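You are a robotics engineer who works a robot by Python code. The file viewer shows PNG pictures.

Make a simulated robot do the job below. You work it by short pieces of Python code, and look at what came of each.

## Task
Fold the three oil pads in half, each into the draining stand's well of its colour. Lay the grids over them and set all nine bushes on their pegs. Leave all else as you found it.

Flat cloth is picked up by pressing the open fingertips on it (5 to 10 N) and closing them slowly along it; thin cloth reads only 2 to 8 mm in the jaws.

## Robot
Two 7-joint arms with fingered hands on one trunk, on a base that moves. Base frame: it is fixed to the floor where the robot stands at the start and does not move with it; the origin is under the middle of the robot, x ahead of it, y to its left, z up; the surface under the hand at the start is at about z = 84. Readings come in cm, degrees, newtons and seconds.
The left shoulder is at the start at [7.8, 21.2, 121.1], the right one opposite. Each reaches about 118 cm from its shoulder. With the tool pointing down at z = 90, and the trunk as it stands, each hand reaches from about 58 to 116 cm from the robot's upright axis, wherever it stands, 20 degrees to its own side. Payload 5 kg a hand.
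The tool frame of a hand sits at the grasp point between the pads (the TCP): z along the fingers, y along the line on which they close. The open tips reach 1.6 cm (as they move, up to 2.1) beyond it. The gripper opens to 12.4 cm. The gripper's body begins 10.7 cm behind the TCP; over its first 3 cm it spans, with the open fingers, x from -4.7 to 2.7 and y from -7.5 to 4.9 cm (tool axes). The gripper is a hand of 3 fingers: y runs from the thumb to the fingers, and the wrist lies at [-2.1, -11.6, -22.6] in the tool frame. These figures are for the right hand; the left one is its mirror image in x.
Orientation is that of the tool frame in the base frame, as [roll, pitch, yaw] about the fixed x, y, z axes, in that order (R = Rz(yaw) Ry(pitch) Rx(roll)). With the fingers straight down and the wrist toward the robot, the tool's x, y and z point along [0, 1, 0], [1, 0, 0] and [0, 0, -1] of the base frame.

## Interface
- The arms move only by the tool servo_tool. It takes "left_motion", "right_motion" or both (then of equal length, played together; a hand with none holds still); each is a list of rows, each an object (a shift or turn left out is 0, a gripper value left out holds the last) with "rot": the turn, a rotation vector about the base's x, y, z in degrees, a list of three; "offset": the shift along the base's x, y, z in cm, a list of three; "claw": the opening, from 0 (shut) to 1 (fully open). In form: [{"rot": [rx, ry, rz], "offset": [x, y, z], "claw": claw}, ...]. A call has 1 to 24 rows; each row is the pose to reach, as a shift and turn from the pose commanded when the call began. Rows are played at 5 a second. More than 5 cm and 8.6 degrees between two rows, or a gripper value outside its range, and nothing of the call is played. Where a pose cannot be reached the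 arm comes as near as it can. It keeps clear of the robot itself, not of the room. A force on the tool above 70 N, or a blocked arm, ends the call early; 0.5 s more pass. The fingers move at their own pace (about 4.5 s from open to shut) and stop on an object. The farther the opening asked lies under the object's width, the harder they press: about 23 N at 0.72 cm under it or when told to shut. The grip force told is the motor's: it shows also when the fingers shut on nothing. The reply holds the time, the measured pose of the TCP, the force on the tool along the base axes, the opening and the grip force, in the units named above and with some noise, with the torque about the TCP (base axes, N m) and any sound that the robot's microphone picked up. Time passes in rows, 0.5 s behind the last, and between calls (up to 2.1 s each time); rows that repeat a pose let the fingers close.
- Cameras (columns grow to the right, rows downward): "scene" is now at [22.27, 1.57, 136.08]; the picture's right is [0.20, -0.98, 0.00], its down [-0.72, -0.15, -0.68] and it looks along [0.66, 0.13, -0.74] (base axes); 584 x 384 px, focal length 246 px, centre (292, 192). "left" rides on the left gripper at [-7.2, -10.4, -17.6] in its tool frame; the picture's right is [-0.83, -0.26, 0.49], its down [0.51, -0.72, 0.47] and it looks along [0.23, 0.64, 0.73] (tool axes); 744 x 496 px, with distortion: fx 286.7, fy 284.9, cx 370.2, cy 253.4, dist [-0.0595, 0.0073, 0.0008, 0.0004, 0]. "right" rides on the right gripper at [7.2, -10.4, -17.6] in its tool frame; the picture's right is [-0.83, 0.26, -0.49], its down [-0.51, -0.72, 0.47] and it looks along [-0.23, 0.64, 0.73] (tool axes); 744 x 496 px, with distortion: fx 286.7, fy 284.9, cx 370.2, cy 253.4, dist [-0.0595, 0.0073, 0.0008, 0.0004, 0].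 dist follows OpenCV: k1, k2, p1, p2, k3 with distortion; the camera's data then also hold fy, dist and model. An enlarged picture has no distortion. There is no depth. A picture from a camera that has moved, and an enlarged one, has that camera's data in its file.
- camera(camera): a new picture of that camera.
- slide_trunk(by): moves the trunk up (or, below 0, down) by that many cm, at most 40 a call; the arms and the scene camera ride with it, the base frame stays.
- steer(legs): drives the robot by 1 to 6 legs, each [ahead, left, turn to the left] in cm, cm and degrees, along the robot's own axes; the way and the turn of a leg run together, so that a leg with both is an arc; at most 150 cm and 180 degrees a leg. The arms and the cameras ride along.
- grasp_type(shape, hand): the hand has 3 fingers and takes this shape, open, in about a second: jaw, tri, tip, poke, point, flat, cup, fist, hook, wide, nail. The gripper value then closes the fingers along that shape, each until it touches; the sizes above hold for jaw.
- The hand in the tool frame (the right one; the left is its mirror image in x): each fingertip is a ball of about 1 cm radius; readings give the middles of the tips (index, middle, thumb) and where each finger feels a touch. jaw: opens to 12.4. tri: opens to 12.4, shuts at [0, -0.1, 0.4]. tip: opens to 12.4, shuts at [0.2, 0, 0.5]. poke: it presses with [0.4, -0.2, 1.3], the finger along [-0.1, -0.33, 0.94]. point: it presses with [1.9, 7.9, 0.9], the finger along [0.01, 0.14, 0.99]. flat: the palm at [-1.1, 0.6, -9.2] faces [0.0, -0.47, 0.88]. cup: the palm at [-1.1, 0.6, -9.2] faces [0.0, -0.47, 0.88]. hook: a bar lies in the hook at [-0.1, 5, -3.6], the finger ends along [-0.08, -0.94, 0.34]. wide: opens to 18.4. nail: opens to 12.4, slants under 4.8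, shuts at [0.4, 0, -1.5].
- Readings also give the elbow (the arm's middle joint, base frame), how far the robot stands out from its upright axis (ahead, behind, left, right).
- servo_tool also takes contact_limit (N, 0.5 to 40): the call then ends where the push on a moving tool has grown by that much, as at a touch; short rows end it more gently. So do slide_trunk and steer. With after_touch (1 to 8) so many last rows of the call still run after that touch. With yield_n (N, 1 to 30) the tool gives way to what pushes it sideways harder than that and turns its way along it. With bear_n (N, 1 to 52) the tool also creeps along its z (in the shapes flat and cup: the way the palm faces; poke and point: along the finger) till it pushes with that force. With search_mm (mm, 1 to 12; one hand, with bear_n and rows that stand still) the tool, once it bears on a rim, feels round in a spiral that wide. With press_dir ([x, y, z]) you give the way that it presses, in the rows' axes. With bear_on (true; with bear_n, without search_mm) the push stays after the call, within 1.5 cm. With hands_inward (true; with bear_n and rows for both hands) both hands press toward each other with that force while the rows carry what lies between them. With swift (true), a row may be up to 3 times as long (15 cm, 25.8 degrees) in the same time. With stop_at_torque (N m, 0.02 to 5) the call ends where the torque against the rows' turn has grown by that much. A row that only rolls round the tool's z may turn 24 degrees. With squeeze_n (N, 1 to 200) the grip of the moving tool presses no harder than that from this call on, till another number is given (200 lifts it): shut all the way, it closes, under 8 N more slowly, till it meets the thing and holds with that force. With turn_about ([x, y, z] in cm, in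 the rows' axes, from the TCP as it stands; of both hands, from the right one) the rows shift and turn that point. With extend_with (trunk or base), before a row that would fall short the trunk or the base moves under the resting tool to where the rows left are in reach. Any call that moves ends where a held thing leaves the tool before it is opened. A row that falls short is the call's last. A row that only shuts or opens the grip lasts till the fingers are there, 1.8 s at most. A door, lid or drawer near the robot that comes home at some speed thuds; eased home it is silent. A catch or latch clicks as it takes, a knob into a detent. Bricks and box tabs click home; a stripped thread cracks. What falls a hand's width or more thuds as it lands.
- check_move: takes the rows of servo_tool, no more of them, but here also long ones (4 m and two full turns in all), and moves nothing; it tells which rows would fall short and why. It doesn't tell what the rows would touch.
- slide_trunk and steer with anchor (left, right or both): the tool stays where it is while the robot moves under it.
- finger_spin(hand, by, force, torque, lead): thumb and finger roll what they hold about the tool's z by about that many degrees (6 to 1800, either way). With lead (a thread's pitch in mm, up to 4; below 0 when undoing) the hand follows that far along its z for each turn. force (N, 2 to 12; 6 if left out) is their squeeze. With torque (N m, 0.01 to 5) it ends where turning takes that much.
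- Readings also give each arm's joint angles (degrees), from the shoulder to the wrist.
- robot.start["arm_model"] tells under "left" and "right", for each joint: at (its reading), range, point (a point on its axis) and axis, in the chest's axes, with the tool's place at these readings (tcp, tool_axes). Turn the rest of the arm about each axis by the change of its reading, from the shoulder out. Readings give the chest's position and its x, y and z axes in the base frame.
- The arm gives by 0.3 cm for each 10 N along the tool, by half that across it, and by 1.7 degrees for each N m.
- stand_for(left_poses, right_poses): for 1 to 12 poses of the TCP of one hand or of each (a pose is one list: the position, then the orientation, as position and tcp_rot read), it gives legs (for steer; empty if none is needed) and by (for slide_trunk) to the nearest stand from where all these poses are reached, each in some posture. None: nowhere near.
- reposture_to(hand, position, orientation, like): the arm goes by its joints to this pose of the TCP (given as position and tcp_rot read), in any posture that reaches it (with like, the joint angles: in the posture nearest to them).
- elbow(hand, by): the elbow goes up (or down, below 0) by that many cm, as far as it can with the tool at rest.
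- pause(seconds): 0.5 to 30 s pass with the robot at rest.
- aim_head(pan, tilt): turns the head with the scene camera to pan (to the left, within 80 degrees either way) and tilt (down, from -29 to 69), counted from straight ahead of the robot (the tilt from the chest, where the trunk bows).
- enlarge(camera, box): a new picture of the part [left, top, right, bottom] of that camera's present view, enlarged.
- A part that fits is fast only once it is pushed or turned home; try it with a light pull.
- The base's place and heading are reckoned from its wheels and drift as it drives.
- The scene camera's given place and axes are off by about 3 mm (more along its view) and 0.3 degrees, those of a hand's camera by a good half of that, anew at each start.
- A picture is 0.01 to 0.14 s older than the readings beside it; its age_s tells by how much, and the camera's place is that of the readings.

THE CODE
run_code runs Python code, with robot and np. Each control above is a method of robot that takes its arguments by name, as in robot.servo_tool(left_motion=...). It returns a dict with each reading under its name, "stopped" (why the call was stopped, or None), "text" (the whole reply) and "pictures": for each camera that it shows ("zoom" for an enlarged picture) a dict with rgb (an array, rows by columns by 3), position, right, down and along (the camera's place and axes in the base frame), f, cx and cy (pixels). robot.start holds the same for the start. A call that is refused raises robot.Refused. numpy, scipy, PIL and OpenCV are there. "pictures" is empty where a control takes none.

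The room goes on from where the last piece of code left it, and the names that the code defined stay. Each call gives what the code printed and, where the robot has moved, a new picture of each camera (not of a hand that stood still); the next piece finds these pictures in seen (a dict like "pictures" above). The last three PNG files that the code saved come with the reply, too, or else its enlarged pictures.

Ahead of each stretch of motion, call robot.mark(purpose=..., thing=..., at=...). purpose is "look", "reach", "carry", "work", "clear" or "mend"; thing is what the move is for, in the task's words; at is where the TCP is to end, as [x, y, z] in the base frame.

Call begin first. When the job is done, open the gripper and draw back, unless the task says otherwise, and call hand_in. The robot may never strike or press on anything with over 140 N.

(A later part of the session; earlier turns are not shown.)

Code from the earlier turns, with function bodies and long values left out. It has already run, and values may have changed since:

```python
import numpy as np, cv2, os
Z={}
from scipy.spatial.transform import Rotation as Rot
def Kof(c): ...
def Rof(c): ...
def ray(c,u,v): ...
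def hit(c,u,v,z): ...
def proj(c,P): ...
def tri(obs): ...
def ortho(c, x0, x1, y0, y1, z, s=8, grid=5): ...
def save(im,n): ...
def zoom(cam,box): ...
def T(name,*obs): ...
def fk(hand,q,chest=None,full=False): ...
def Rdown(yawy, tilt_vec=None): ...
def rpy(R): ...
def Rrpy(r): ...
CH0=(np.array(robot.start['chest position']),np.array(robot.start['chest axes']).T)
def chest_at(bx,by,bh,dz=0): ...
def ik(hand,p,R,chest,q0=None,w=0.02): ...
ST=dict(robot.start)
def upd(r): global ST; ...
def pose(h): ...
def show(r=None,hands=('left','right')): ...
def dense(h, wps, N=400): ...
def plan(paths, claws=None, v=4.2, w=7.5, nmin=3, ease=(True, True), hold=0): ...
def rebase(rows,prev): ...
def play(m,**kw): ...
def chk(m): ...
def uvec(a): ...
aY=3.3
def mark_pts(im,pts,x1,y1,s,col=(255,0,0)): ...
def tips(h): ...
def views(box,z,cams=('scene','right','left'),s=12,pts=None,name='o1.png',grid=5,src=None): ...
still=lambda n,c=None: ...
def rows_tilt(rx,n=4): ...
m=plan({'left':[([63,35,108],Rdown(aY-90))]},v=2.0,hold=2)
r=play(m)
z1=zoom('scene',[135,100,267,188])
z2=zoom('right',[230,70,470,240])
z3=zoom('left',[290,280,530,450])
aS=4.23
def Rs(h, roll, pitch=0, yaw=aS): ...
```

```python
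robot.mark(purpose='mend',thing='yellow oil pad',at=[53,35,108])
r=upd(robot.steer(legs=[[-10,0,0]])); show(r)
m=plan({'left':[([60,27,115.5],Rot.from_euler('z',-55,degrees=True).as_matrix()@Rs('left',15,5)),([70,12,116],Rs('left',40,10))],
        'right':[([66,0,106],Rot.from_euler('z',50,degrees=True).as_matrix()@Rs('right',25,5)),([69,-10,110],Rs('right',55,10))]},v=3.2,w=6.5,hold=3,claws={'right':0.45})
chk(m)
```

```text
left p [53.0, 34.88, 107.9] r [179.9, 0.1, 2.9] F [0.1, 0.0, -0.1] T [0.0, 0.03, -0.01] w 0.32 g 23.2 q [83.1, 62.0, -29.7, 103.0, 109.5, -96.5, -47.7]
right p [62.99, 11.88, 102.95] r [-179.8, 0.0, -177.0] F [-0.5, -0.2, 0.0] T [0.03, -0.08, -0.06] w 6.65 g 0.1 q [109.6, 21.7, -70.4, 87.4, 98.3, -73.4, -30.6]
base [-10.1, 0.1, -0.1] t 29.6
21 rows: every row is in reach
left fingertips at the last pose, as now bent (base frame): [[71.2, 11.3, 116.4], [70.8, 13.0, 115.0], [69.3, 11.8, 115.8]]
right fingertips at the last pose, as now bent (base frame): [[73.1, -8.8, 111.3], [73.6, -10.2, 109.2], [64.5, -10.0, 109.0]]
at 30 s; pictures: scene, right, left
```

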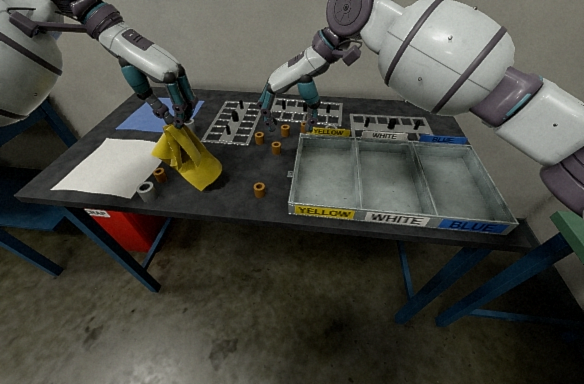

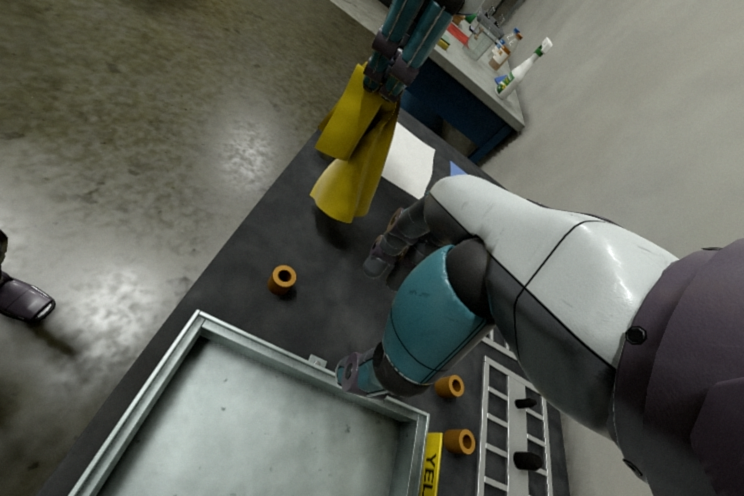

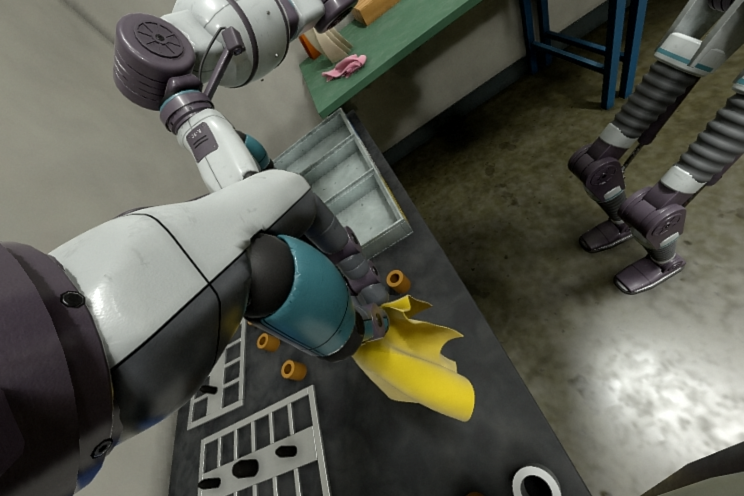

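```python
robot.mark(purpose='mend',thing='yellow oil pad',at=[70,12,116])
r=play(m); show(r)
def zoom_at(cam,P,half,c=None,aspect=1.5):
    c=c or robot.camera(camera=cam)['pictures'][cam]
    u,v=proj(c,P)[0]; H,W=c['rgb'].shape[:2]
    hw=half*aspect; l=int(np.clip(u-hw,0,W-2*hw)); t=int(np.clip(v-half,0,H-2*half))
    return zoom(cam,[l,t,int(l+2*hw),int(t+2*half)])
pl=pose('left')[0]
z1=zoom_at('scene',pl+[0,0,-12],50); z2=zoom_at('right',pl+[0,0,-11],120); z3=zoom_at('left',pl+[0,0,-8],110)
save(cv2.convertScaleAbs(z1['rgb'],alpha=1.3),'z1.png'); save(cv2.convertScaleAbs(z2['rgb'],alpha=1.3),'z2.png'); save(z3['rgb'],'z3.png')
```

```text
left p [69.94, 11.99, 116.08] r [166.9, 39.2, 85.9] F [0.3, 0.5, -0.7] T [-0.12, -0.04, -0.11] w 0.32 g 23.3 q [89.0, 46.5, -38.0, 111.4, 59.9, -66.1, 65.2]
right p [68.92, -10.0, 110.0] r [163.0, -53.7, 108.1] F [0.4, -1.6, -0.1] T [0.05, 0.0, 0.17] w 5.42 g 0.0 q [95.2, 56.9, -61.3, 107.6, 83.5, -31.9, 55.6]
base [-10.11, 0.1, -0.1] t 34.1
  > left_mean force: [0.29, 0.43, -0.62]
  > right_mean force: [0.54, -1.48, -0.04]
  > left joints allow a turn about the tool's z of: [210.0, -120.0]
  > right joints allow a turn about the tool's z of: [170.0, -190.0]
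at 35 s; pictures: scene, right, left, z1.png, z2.png, z3.png
```

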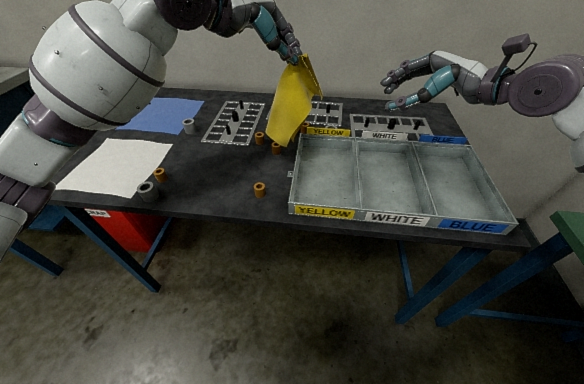

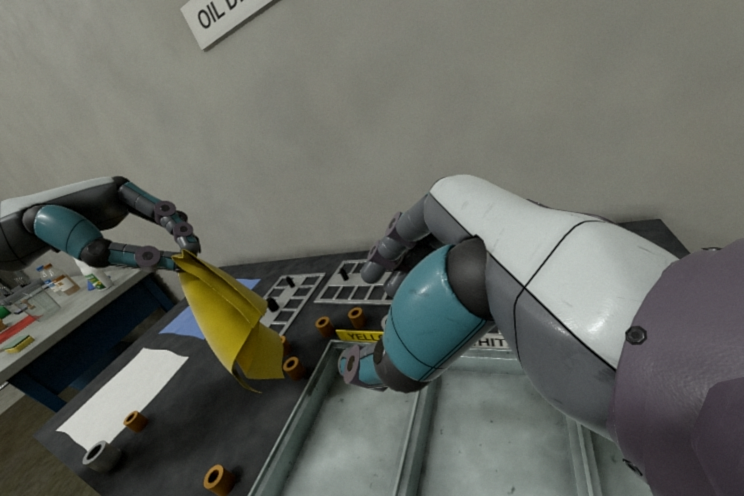

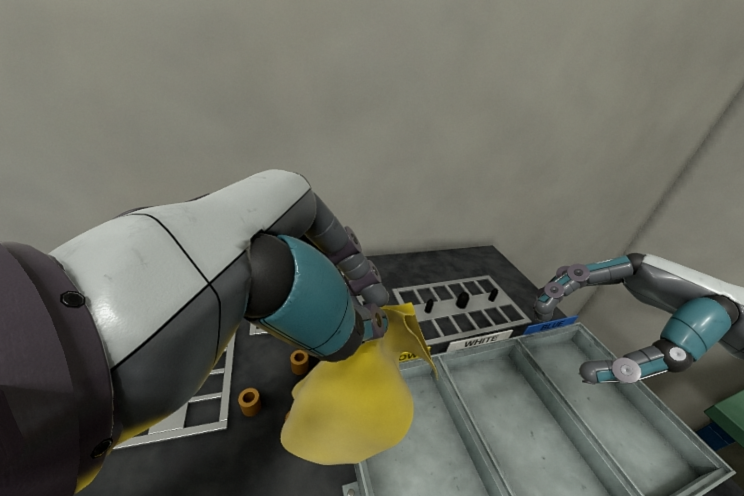

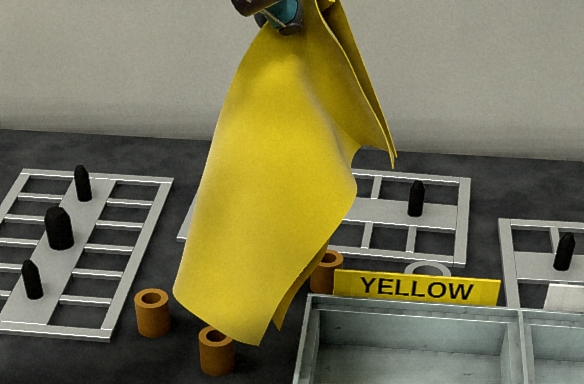

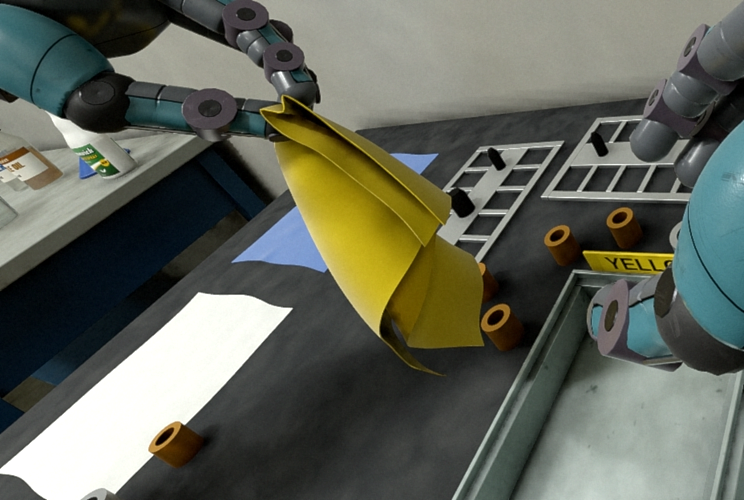

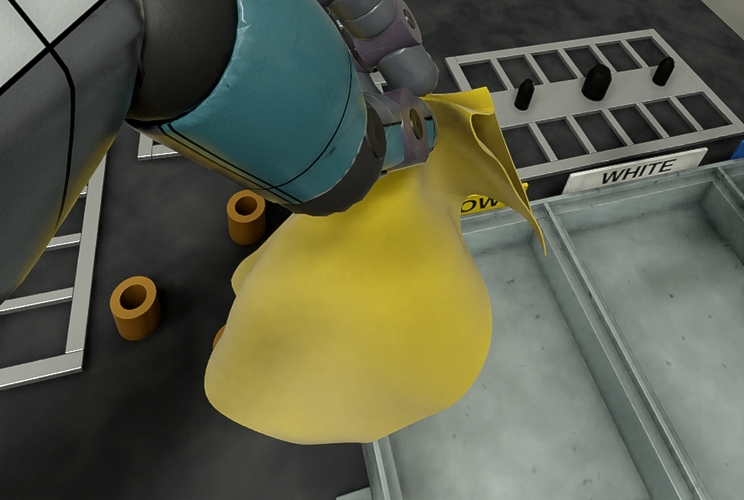

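```python
Pc=pl+[0,-4,-6]
z1=zoom_at('scene',Pc,34); z2=zoom_at('right',Pc,60); z3=zoom_at('left',Pc,60)
save(cv2.convertScaleAbs(z1['rgb'],alpha=1.3),'z1.png'); save(cv2.convertScaleAbs(z2['rgb'],alpha=1.4),'z2.png'); save(z3['rgb'],'z3.png')
Z['y1'],Z['y2'],Z['y3']=z1,z2,z3
```

```text
at 35 s; pictures: z1.png, z2.png, z3.png
```

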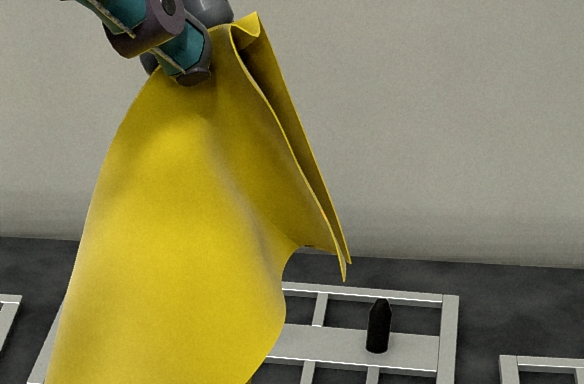

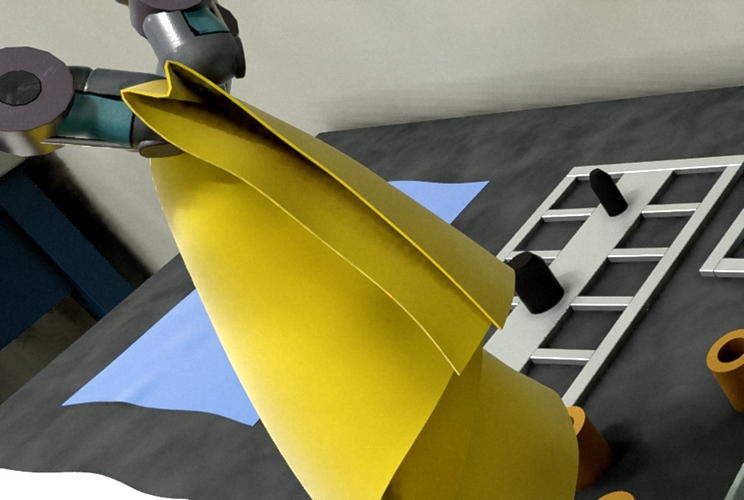

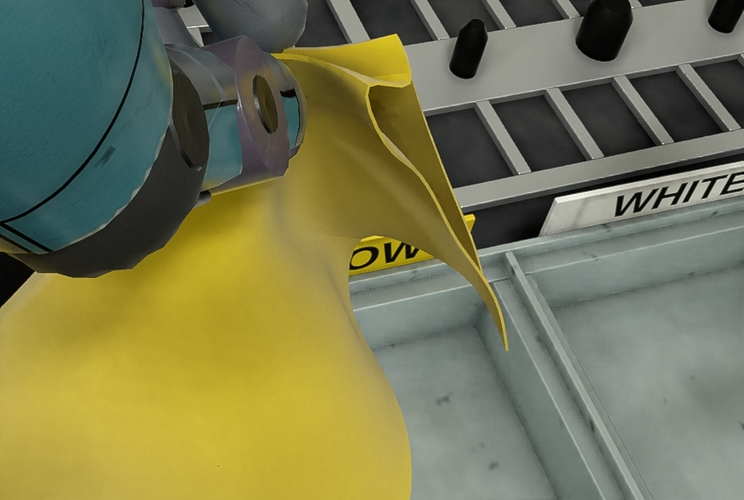

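```python
cA=T('corner left half',('y1',345,281),('y2',459,374),('y3',506,350))
cB=T('corner right half',('y1',351,263),('y2',500,328))
tA=T('top A',('y1',232,29),('y2',123,93),('y3',368,89))
tB=T('top B',('y1',255,12),('y2',168,62),('y3',398,35))
sA=T('side edge bend A',('y1',300,247),('y3',365,238))
for P in (cA,cB): print(proj(z1,P),proj(z2,P),proj(z3,P))
print(pl,np.linalg.norm(cA-pl),np.linalg.norm(cB-pl),np.linalg.norm(cA-tA),np.linalg.norm(cB-tB))
print(tips('left'))
```

```text
corner left half [ 68.13   5.07 107.56] [0.33 0.17 0.37]
corner right half [ 69.84   5.29 107.32] [0.09 0.09]
top A [ 68.28  10.22 117.04] [0.34 0.13 0.41]
top B [ 69.24   9.45 117.3 ] [0.39 0.2  0.44]
side edge bend A [ 71.62   7.42 107.32] [0.4 0.4]
[[352.81 279.59]] [[457.32 367.81]] [[495.62 362.37]]
[[351.49 265.25]] [[498.59 325.03]] [[457.38 302.14]]
[ 69.94  11.99 116.08] 11.12894542906755 11.023873965877495 10.793376652399546 10.825604990179166
[[ 71.21  11.26 116.44]
 [ 70.77  13.02 115.01]
 [ 69.26  11.78 115.87]]
at 35 s; pictures: none, as the robot has not moved
```

```python
def epi_curve(c1,pts,c2,poly,dmin=10,dmax=110):
    poly=np.array(poly,float); t=np.linspace(0,len(poly)-1,400); C=np.stack([np.interp(t,np.arange(len(poly)),poly[:,i]) for i in (0,1)],1)
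    for u,v in pts:
        d=ray(c1,u,v); P=np.array(c1['position'])+np.outer(np.linspace(dmin,dmax,2000),d); uv=proj(c2,P)
        D=np.linalg.norm(uv[:,None]-C[None],axis=2); i,j=np.unravel_index(D.argmin(),D.shape); print((u,v),P[i],round(D.min(),1))
print('A side edge'); epi_curve(z1,[(345,281),(333,254),(315,248),(300,247),(287,260),(282,285)],z2,[(459,374),(435,415),(410,457),(385,498)])
print('A near edge'); epi_curve(z1,[(335,245),(320,205),(295,160),(270,110)],z2,[(459,374),(430,335),(385,293),(300,225),(245,180),(175,145),(123,93)])
print('B side edge'); epi_curve(z2,[(500,328),(510,300),(514,272)],z1,[(351,263),(335,252),(315,247),(300,247)])
im=z2['rgb'].copy()
for P in [(69,7.7,108.4),(69,6,109.2),(70,7,108.5),(71,7,108)]:
    print(P,proj(z1,P),proj(z2,P),proj(z3,P))
```

```text
A side edge
(345, 281) [ 68.23   5.39 107.41] 7.5
(333, 254) [ 68.82   6.05 108.24] 50.8
(315, 248) [ 69.29   6.87 108.2 ] 65.6
(300, 247) [ 69.64   7.54 108.01] 72.1
(287, 260) [ 69.79   8.08 107.31] 58.8
(282, 285) [ 69.63   8.22 106.23] 26.6
A near edge
(335, 245) [ 68.44   5.97 108.82] 0.4
(320, 205) [ 68.47   6.72 110.43] 0.9
(295, 160) [ 68.54   7.87 112.12] 0.4
(270, 110) [ 68.52   8.98 113.97] 0.7
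B side edge
(500, 328) [ 69.8    5.26 107.24] 4.6
(510, 300) [ 70.84   5.88 107.22] 0.3
(514, 272) [ 72.42   7.66 106.67] 0.1
(69, 7.7, 108.4) [[294.93 244.84]] [[401.85 315.27]] [[383.57 323.37]]
(69, 6, 109.2) [[336.6  230.04]] [[423.77 298.17]] [[460.48 293.25]]
(70, 7, 108.5) [[314.61 233.28]] [[440.46 287.89]] [[398.91 277.54]]
(71, 7, 108) [[316.73 234.02]] [[473.81 275.1 ]] [[381.66 252.84]]
at 35 s; pictures: none, as the robot has not moved
```

```python
epi_curve(z1,[(284,300),(286,315),(281,332),(270,352),(245,384)],z2,[(459,374),(435,415),(410,457),(385,498),(378,520)])
Rg=Rs('right',55,5,yaw=0)
pg=np.array([70.0,7.9,109.6])
m=plan({'right':[(pg-6*Rg[:,2],Rg),(pg,Rg)]},v=2.2,claws={'right':0.5})
chk(m)
```

```text
(284, 300) [ 69.4    8.06 105.67] 5.4
(286, 315) [ 68.51   7.83 105.45] 0.4
(281, 332) [ 67.5    7.89 105.19] 0.2
(270, 352) [ 66.53   8.2  104.76] 0.3
(245, 384) [ 65.5    9.08 103.71] 0.3
12 rows: every row is in reach
right fingertips at the last pose, as now bent (base frame): [[73.8, 8.8, 110.4], [73.9, 7.4, 108.4], [66.2, 8.2, 109.1]]
at 35 s; pictures: scene
```

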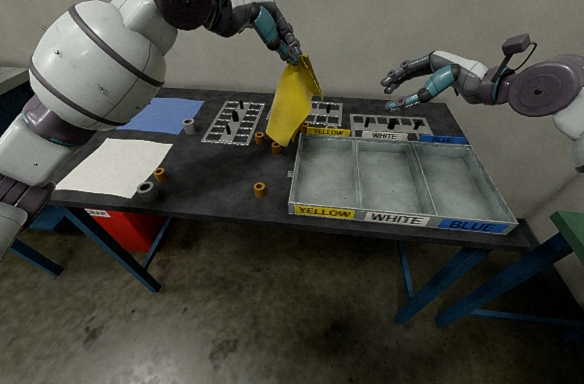

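```python
pg=np.array([69.9,7.6,109.7])
m=plan({'right':[(pg-6*Rg[:,2],Rg),(pg,Rg)]},v=2.2,claws={'right':0.5})
robot.mark(purpose='mend',thing='yellow oil pad',at=pg.tolist())
r=play(m); show(r)
z1=zoom_at('scene',pg,34); z2=zoom_at('right',pg,80); z3=zoom_at('left',pg,70)
save(cv2.convertScaleAbs(z1['rgb'],alpha=1.3),'z1.png'); save(cv2.convertScaleAbs(z2['rgb'],alpha=1.4),'z2.png'); save(z3['rgb'],'z3.png')
```

```text
left p [69.95, 12.03, 116.07] r [166.9, 39.2, 85.9] F [0.2, 0.3, -0.4] T [-0.05, 0.0, -0.06] w 0.32 g 22.6 q [89.0, 46.5, -38.0, 111.4, 59.9, -66.1, 65.2]
right p [69.95, 7.64, 109.73] r [171.2, -54.7, 97.3] F [0.2, -1.5, 0.2] T [0.02, 0.01, 0.12] w 6.02 g 0.1 q [98.7, 38.6, -64.8, 107.0, 54.2, -43.0, 87.8]
base [-10.11, 0.1, -0.1] t 38.1
  > right joints allow a turn about the tool's z of: [120.0, -30.0]
at 38 s; pictures: scene, right, z1.png, z2.png, z3.png
```

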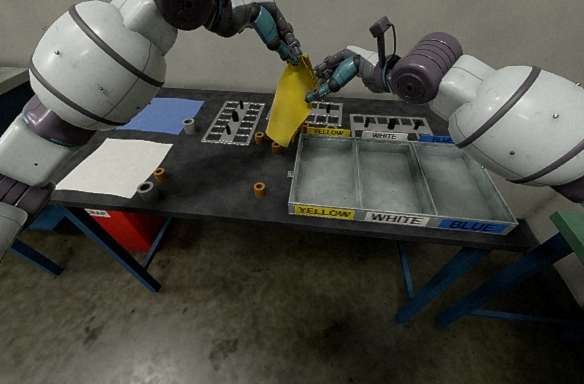

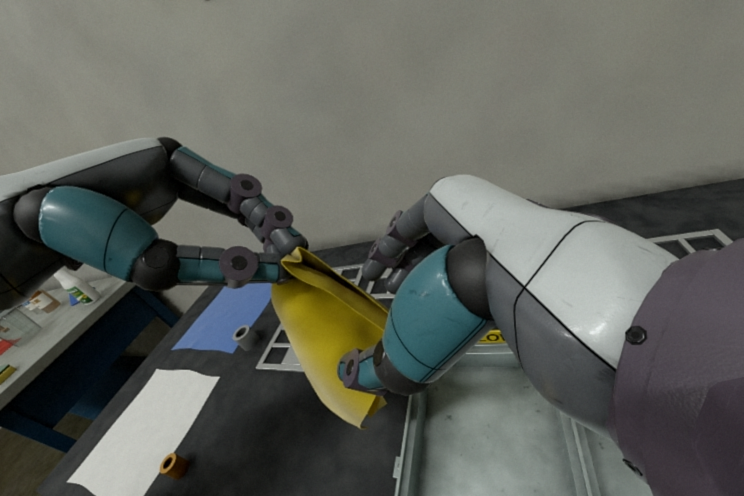

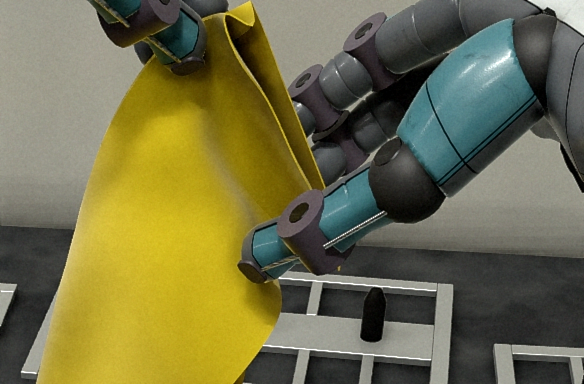

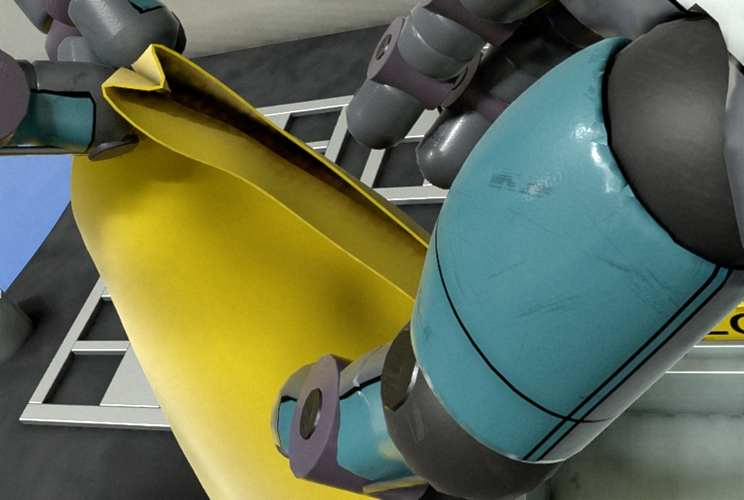

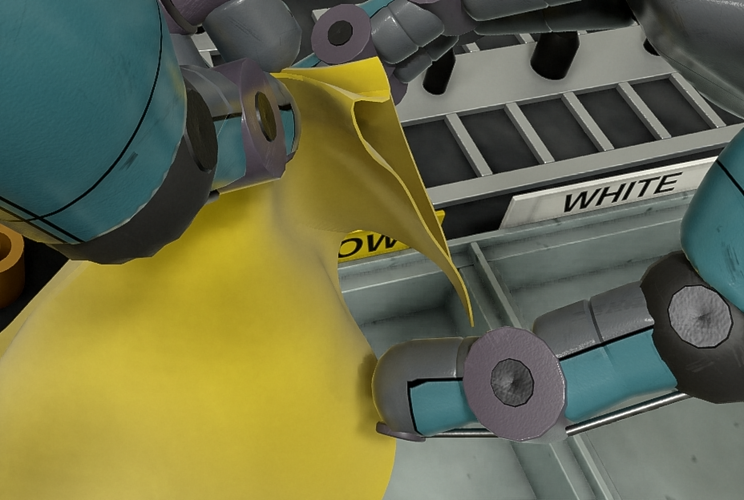

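```python
r=upd(robot.servo_tool(right_motion=[{'claw':0.0},{'claw':0.0},{'claw':0.0}])); show(r)
print(ST['right_fingertips'])
z1=zoom_at('scene',pg+[0,2,-4],44); z2=zoom_at('right',pg,80); z3=zoom_at('left',pg,80)
save(cv2.convertScaleAbs(z1['rgb'],alpha=1.3),'z1.png'); save(cv2.convertScaleAbs(z2['rgb'],alpha=1.4),'z2.png'); save(z3['rgb'],'z3.png')
```

```text
left p [69.91, 11.94, 115.91] r [167.0, 39.2, 85.9] F [-0.7, -2.1, -4.4] T [-0.02, 0.0, -0.04] w 0.32 g 23.0 q [88.9, 46.4, -38.1, 111.4, 59.8, -66.0, 65.2]
right p [69.94, 7.65, 109.94] r [171.1, -54.8, 97.4] F [1.1, 0.9, 4.1] T [0.08, 0.04, 0.11] w 0.0 g 23.4 q [98.8, 38.6, -64.7, 107.1, 54.2, -43.0, 88.0]
base [-10.11, 0.1, -0.1] t 41.2
  > left_mean force: [0.11, -0.01, -0.9]
  > right_mean force: [0.43, -1.33, 0.68]
  > right joints allow a turn about the tool's z of: [120.0, -30.0]
[[0.55, 0.24, 0.48], [-1.54, 0.34, 0.42], [-0.26, -1.3, 0.37]]
at 42 s; pictures: scene, right, z1.png, z2.png, z3.png
```

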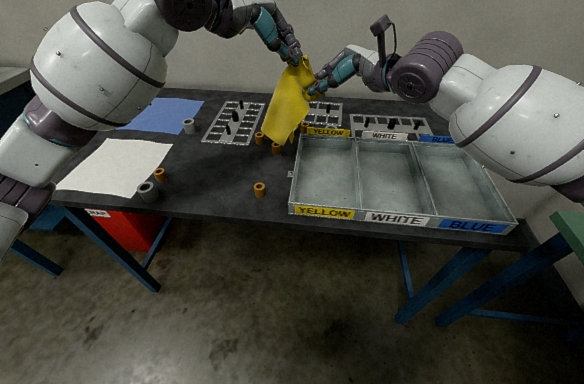

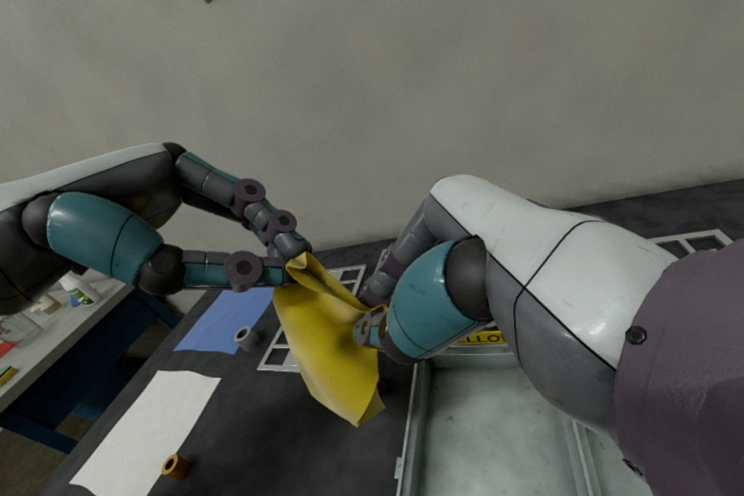

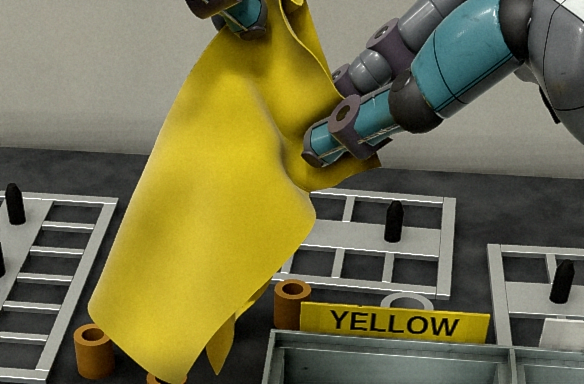

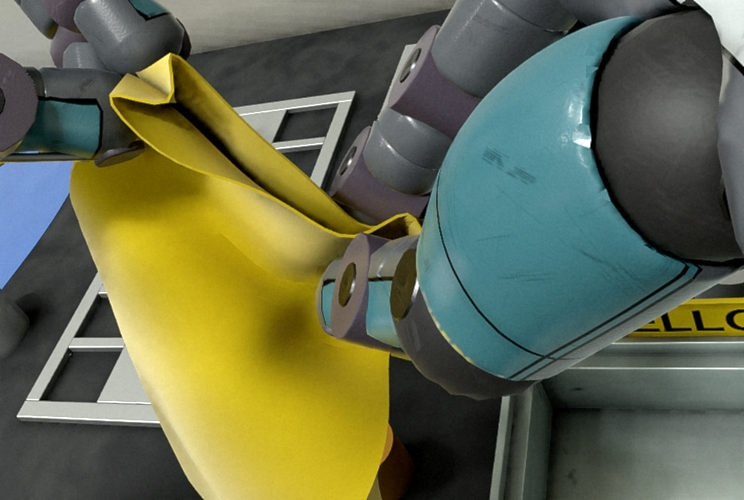

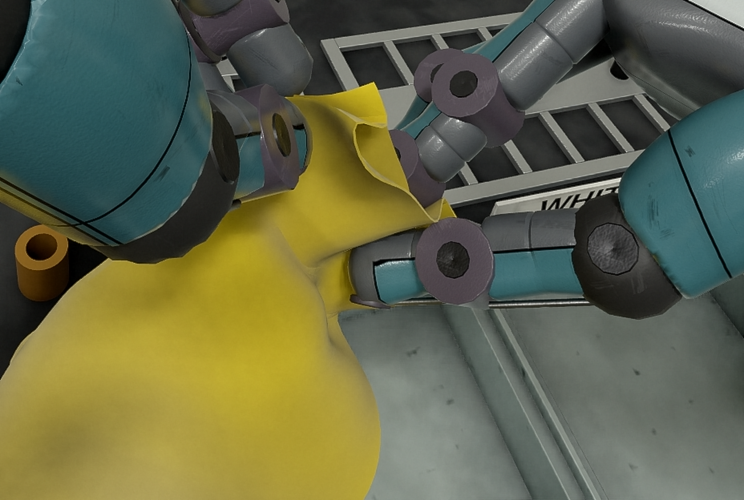

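```python
# stand frame after the step: re-measure from the scene camera
sc=robot.camera(camera='scene')['pictures']['scene']
def SW(u,v,z,o=None,a=None):
    o=SO if o is None else o; a=SA if a is None else a
    return np.array([o[0],o[1],0])+u*uvec(a)+v*uvec(a-90)+np.array([0,0,z])
SO=np.array([51.13,10.0]); SA=4.23
def draw_stand(c,o=None,a=None,col=(255,0,0),im=None):
    im=c['rgb'].copy() if im is None else im
    def pl_(pts,col):
        P=np.vstack([np.linspace(pts[i],pts[(i+1)%len(pts)],20) for i in range(len(pts))]); uv=proj(c,P)
        for p in uv:
            if 0<=p[0]<im.shape[1] and 0<=p[1]<im.shape[0]: cv2.circle(im,(int(round(p[0])),int(round(p[1]))),1,col,-1)
    pl_([SW(u,v,89.15,o,a) for u,v in [(0,0),(29.55,0),(29.55,53.6),(0,53.6)]],col)
    for k in range(3): pl_([SW(u,v+17.75*k,88.2,o,a) for u,v in [(1.1,1.15),(28.5,1.15),(28.5,16.95),(1.1,16.95)]],(0,0,255))
    return im
zs=zoom('scene',[280,115,520,245]); save(draw_stand(zs),'o1.png')
mid=SW(22,9.3,115)
pLt=mid+3.15*uvec(SA+90); pRt=mid-3.15*uvec(SA+90)
m=plan({'left':[(pLt,Rs('left',50,8))],'right':[(pRt,Rs('right',30,8))]},v=1.3,w=3.5,hold=3)
chk(m)
```

```text
14 rows: every row is in reach
left fingertips at the last pose, as now bent (base frame): [[74.7, 4.9, 115.6], [74.4, 6.4, 113.9], [72.9, 5.4, 114.9]]
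right fingertips at the last pose, as now bent (base frame): [[74.2, -0.1, 114.7], [74.5, -1.9, 113.8], [72.8, -1.0, 114.1]]
at 44 s; pictures: scene, o1.png
```

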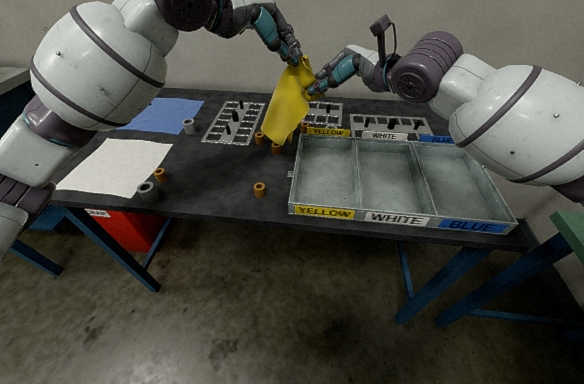

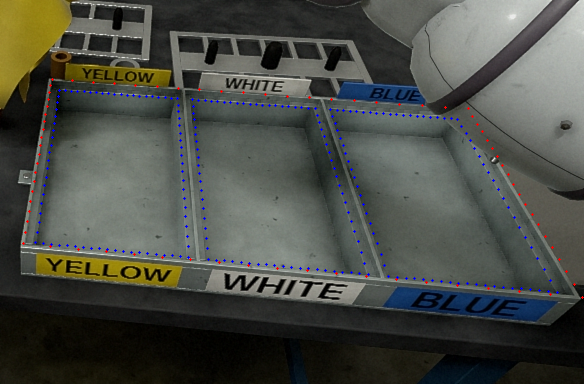

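```python
robot.mark(purpose='carry',thing='yellow oil pad',at=pRt.tolist())
r=play(m); show(r)
z1=zoom_at('scene',mid+[0,0,-14],62); 
save(cv2.convertScaleAbs(z1['rgb'],alpha=1.2),'z1.png')
```

```text
left p [73.57, 5.56, 115.14] r [167.5, 49.3, 84.8] F [0.0, -0.5, -0.3] T [-0.07, -0.05, -0.02] w 0.32 g 23.2 q [87.0, 38.6, -37.8, 105.5, 58.6, -59.9, 67.5]
right p [73.95, -0.82, 114.84] r [170.8, -29.8, 98.4] F [0.1, -0.7, -0.7] T [0.16, -0.05, 0.1] w 0.0 g 23.0 q [113.7, 40.0, -69.5, 100.5, 65.0, -59.4, 67.0]
base [-10.11, 0.1, -0.1] t 47.4
  > left_mean force: [0.15, -0.32, -0.24]
  > right_mean force: [0.21, -0.67, -0.59]
  > left joints allow a turn about the tool's z of: [210.0, -130.0]
  > right joints allow a turn about the tool's z of: [160.0, -200.0]
at 48 s; pictures: scene, right, left, z1.png
```

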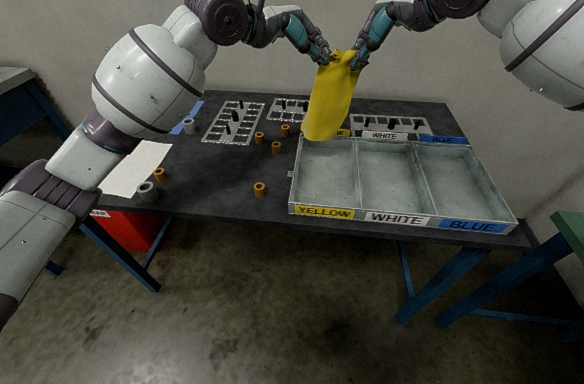

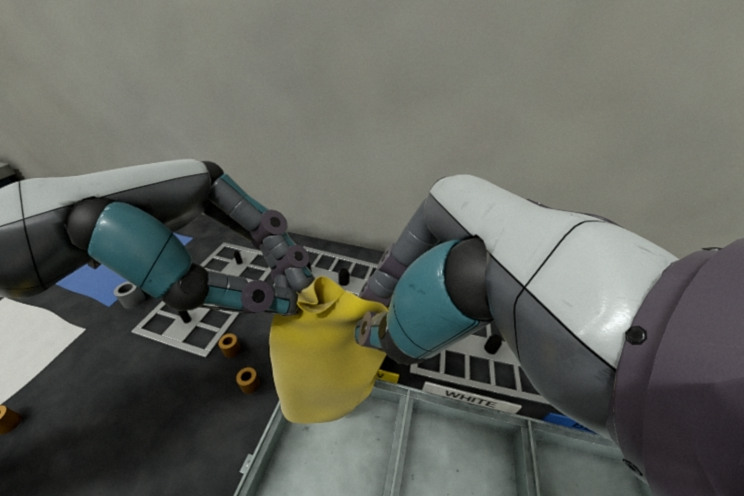

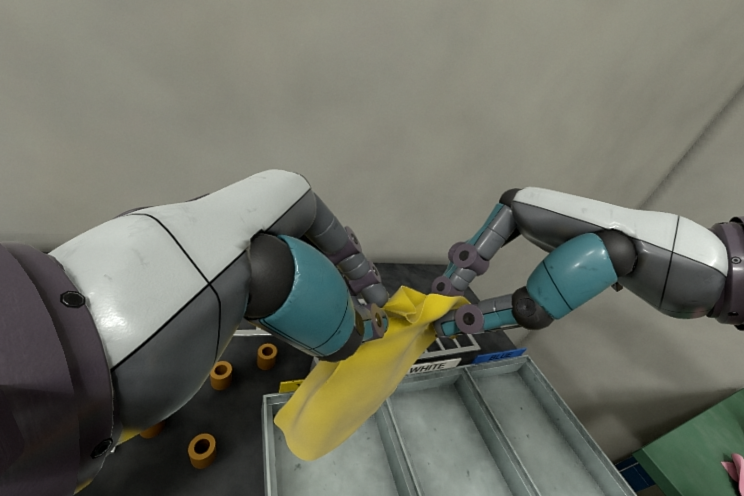

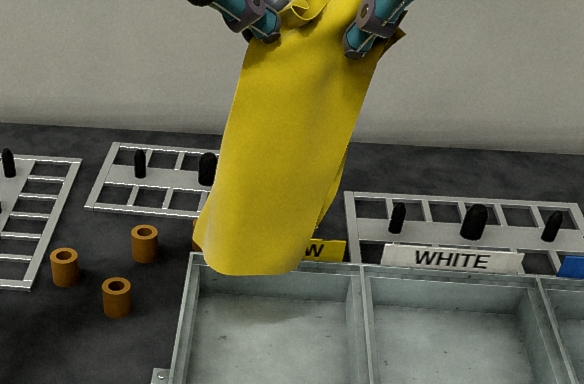

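```python
Pb=mid+[0,1,-18]
z1=zoom_at('scene',Pb,34); z2=zoom_at('right',Pb,62); z3=zoom_at('left',Pb,62)
save(cv2.convertScaleAbs(z1['rgb'],alpha=1.3),'z1.png'); save(cv2.convertScaleAbs(z2['rgb'],alpha=1.2),'z2.png'); save(cv2.convertScaleAbs(z3['rgb'],alpha=1.2),'z3.png')
Z['y1'],Z['y2'],Z['y3']=z1,z2,z3
```

```text
at 48 s; pictures: z1.png, z2.png, z3.png
```

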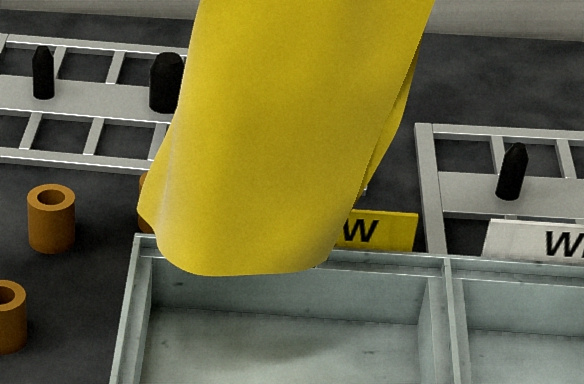

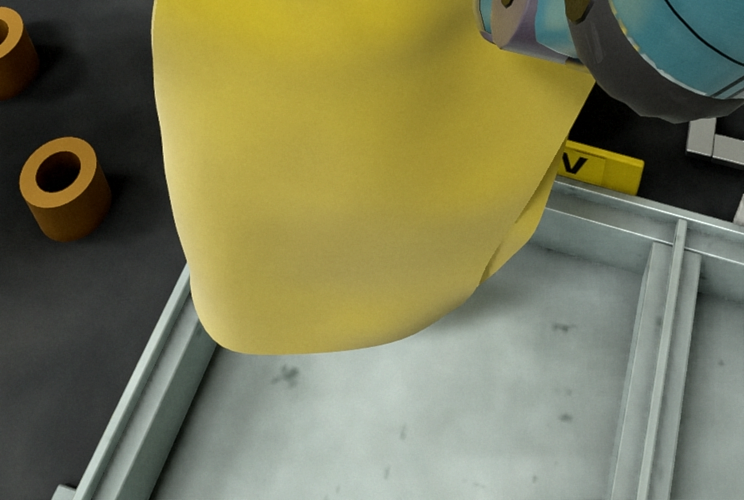

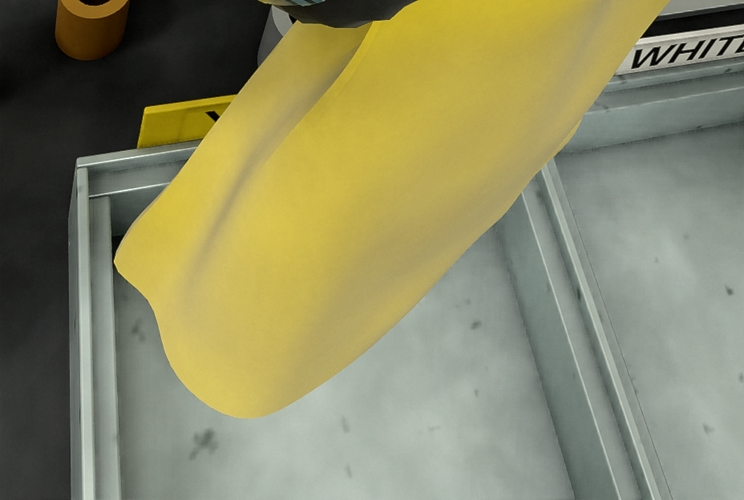

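```python
def toS(P): 
    d=np.array(P)-np.array([SO[0],SO[1],0]); return np.array([d@uvec(SA),d@uvec(SA-90),P[2]])
def epi_curve(c1,pts,c2,poly,dmin=10,dmax=110):
    poly=np.array(poly,float); t=np.linspace(0,len(poly)-1,400); C=np.stack([np.interp(t,np.arange(len(poly)),poly[:,i]) for i in (0,1)],1)
    for u,v in pts:
        d=ray(c1,u,v); P=np.array(c1['position'])+np.outer(np.linspace(dmin,dmax,2000),d); uv=proj(c2,P)
        D=np.linalg.norm(uv[:,None]-C[None],axis=2); i,j=np.unravel_index(D.argmin(),D.shape); print((u,v),P[i],'stand',toS(P[i]),round(D.min(),1))
sp=[(137,210),(155,232),(162,255),(178,269),(205,276),(250,274),(300,272),(325,262),(340,235)]
epi_curve(z1,sp,z3,[(114,262),(150,303),(165,355),(200,402),(245,418),(300,398),(370,350),(440,280),(500,217)])
print()
epi_curve(z1,sp,z2,[(192,295),(205,332),(235,352),(300,354),(400,341),(470,298),(490,275),(530,235)])
```

```text
(137, 210) [75.19 11.57 94.25] stand [24.11  0.21 94.25] 32.2
(155, 232) [76.   10.67 92.46] stand [24.85  1.16 92.46] 4.3
(162, 255) [76.73 10.33 90.52] stand [25.55  1.56 90.52] 0.1
(178, 269) [73.28  8.97 92.19] stand [22.01  2.66 92.19] 0.1
(205, 276) [71.08  7.3  93.53] stand [19.7   4.16 93.53] 0.5
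(250, 274) [71.16  5.04 93.92] stand [19.61  6.43 93.92] 0.9
(300, 272) [72.35  2.58 93.55] stand [20.61  8.97 93.55] 0.6
(325, 262) [73.05  1.39 93.84] stand [21.23 10.2  93.84] 0.9
(340, 235) [73.18  0.85 95.46] stand [21.31 10.75 95.46] 0.7

(137, 210) [71.22 10.94 96.88] stand [20.1   0.55 96.88] 89.9
(155, 232) [71.16  9.98 95.76] stand [19.97  1.5  95.76] 47.4
(162, 255) [71.36  9.6  94.3 ] stand [20.15  1.89 94.3 ] 19.9
(178, 269) [71.01  8.7  93.81] stand [19.73  2.77 93.81] 0.3
(205, 276) [70.35  7.23 94.06] stand [18.97  4.18 94.06] 0.2
(250, 274) [70.88  5.02 94.12] stand [19.33  6.42 94.12] 0.5
(300, 272) [72.27  2.57 93.61] stand [20.53  8.96 93.61] 0.7
(325, 262) [73.46  1.39 93.56] stand [21.64 10.23 93.56] 0.5
(340, 235) [73.13  0.85 95.49] stand [21.27 10.75 95.49] 0.1
at 48 s; pictures: none, as the robot has not moved
```

```python
def pair(u,z,ang,rl,rr,pitch,v=9.1,half=3.15,sk=0.65):
    # ang: direction in which the cloth leaves the pinches (0 down, 90 ahead)
    d=np.sin(np.radians(ang))*uvec(SA)+np.cos(np.radians(ang))*np.array([0,0,-1.])
    return (SW(u,v-half,z)+sk*d,Rs('left',rl,pitch,SA)),(SW(u,v+half,z)-sk*d,Rs('right',rr,pitch,SA))
W=[pair(31,115.2,0,52,28,10),pair(34,113.5,0,52,28,12),pair(32.5,110,5,52,28,14),pair(27.5,105.5,10,52,28,16),pair(20,100,25,50,28,18),pair(13,95.5,45,48,28,18)]
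m=plan({'left':[w[0] for w in W],'right':[w[1] for w in W]},v=1.9,w=4,hold=1)
c=chk(m)
```

```text
26 rows: every row is in reach
left fingertips at the last pose, as now bent (base frame): [[66.1, 4.4, 95.7], [66.0, 5.9, 94.0], [64.4, 4.9, 94.7]]
right fingertips at the last pose, as now bent (base frame): [[64.8, -0.6, 95.8], [65.3, -2.4, 95.0], [63.5, -1.5, 95.1]]
at 48 s; pictures: scene
```

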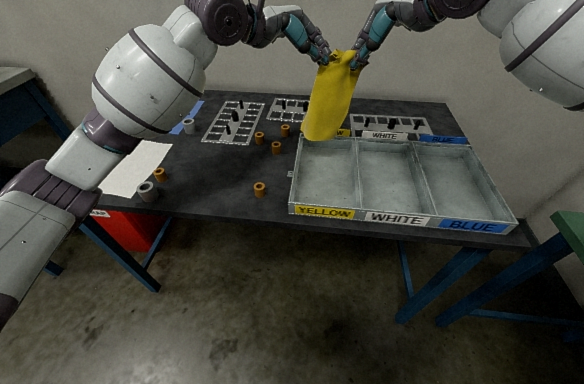

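```python
W=[pair(31,115.2,0,52,28,10),pair(34,113.5,0,52,28,12),pair(32.5,110.5,5,52,28,14),pair(28,106.5,10,52,28,16)]
m=plan({'left':[w[0] for w in W],'right':[w[1] for w in W]},v=1.6,w=4,hold=1)
robot.mark(purpose='carry',thing='yellow oil pad',at=W[-1][1][0].tolist())
r=play(m); show(r)
z1=zoom_at('scene',SW(26,9,94),50); z3=zoom_at('left',SW(29,9,92),70); z2=zoom_at('right',SW(29,9,92),70)
save(cv2.convertScaleAbs(z1['rgb'],alpha=1.2),'z1.png'); save(z2['rgb'],'z2.png');save(z3['rgb'],'z3.png')
```

```text
left p [79.58, 6.13, 105.89] r [155.4, 49.2, 74.9] F [0.1, -1.5, 0.3] T [-0.11, -0.06, -0.07] w 0.32 g 22.7 q [79.2, 35.9, -38.3, 96.8, 56.0, -43.2, 55.0]
right p [79.82, -0.14, 107.04] r [162.0, -26.7, 102.8] F [0.7, 0.2, -1.3] T [0.13, 0.01, 0.16] w 0.0 g 23.2 q [106.9, 37.3, -71.4, 95.3, 52.2, -48.9, 65.0]
base [-10.11, 0.1, -0.1] t 51.5
  > left joints allow a turn about the tool's z of: [20.0, -140.0]
  > right joints allow a turn about the tool's z of: [140.0, -30.0]
at 52 s; pictures: scene, right, left, z1.png, z2.png, z3.png
```

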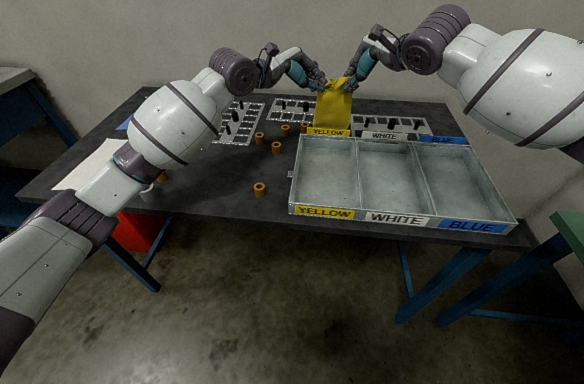

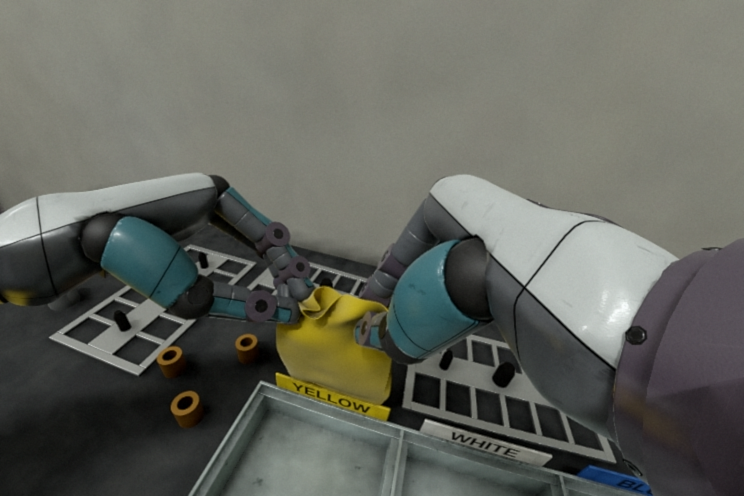

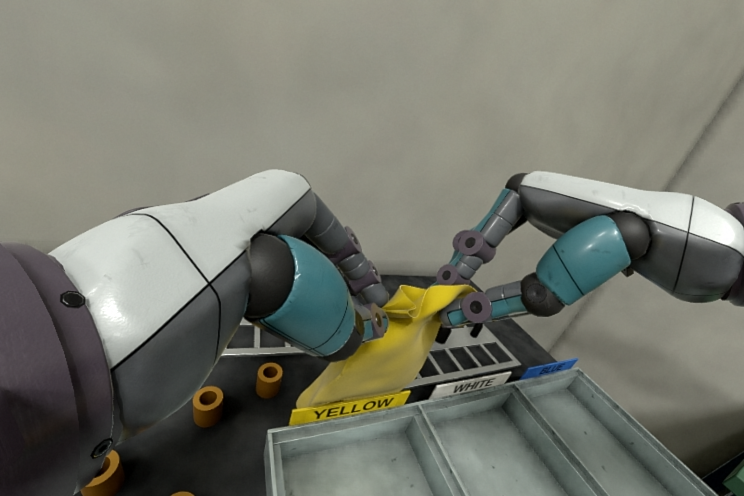

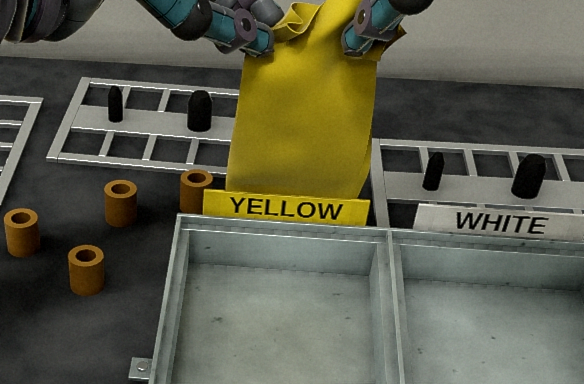

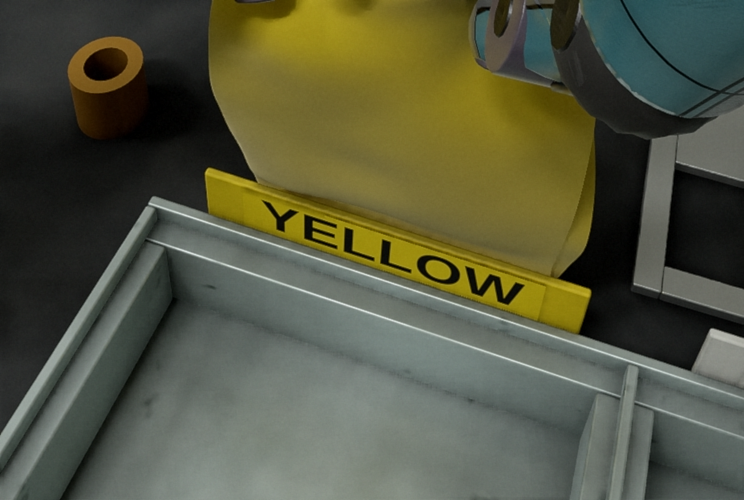

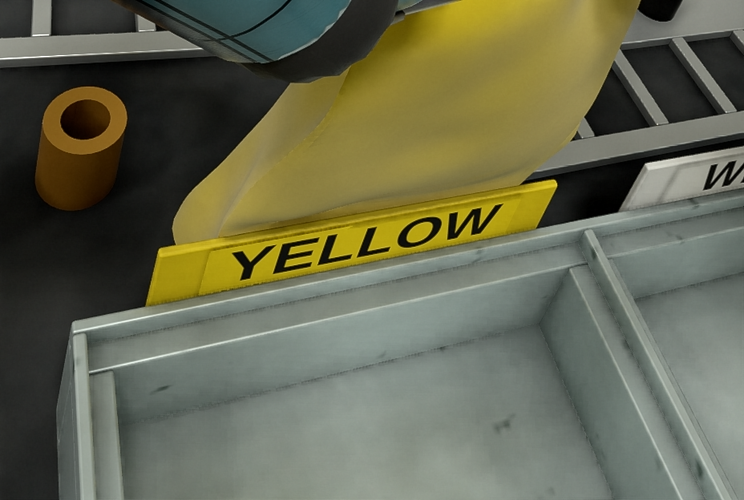

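```python
W=[pair(21,103.3,25,50,28,18,v=8.8),pair(13.5,96.5,50,48,28,18,v=8.8),pair(8,92.3,70,46,28,17,v=8.8)]
m=plan({'left':[w[0] for w in W],'right':[w[1] for w in W]},v=1.6,w=4,hold=2)
chk(m)
robot.mark(purpose='carry',thing='yellow oil pad',at=W[-1][1][0].tolist())
r=play(m); show(r)
z1=zoom_at('scene',SW(15,9,87),55); z3=zoom_at('left',SW(18,9,86),110); z2=zoom_at('right',SW(18,9,86),110)
save(cv2.convertScaleAbs(z1['rgb'],alpha=1.2),'z1.png'); save(z2['rgb'],'z2.png');save(z3['rgb'],'z3.png')
```

```text
21 rows: every row is in reach
left fingertips at the last pose, as now bent (base frame): [[61.3, 4.3, 92.6], [61.2, 5.9, 91.1], [59.5, 4.8, 91.7]]
right fingertips at the last pose, as now bent (base frame): [[59.7, -0.7, 92.5], [60.1, -2.5, 91.7], [58.3, -1.6, 91.7]]
left p [60.14, 5.01, 92.1] r [156.1, 43.5, 77.2] F [-0.3, -1.0, 0.6] T [-0.07, 0.02, -0.11] w 0.32 g 22.8 q [52.3, 42.9, -34.1, 123.9, 29.4, -44.5, 70.1]
right p [59.39, -1.35, 92.55] r [161.0, -26.6, 103.0] F [1.3, 0.2, -0.8] T [0.11, 0.05, 0.17] w 0.0 g 23.0 q [87.7, 50.0, -72.5, 125.6, 23.7, -53.3, 86.8]
base [-10.11, 0.1, -0.1] t 56.0
  > left_mean force: [-0.52, -1.34, 0.33]
  > right_mean force: [1.16, 0.49, -0.96]
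  > left joints allow a turn about the tool's z of: [40.0, -120.0]
  > right joints allow a turn about the tool's z of: [110.0, -340.0]
at 56 s; pictures: scene, right, left, z1.png, z2.png, z3.png
```

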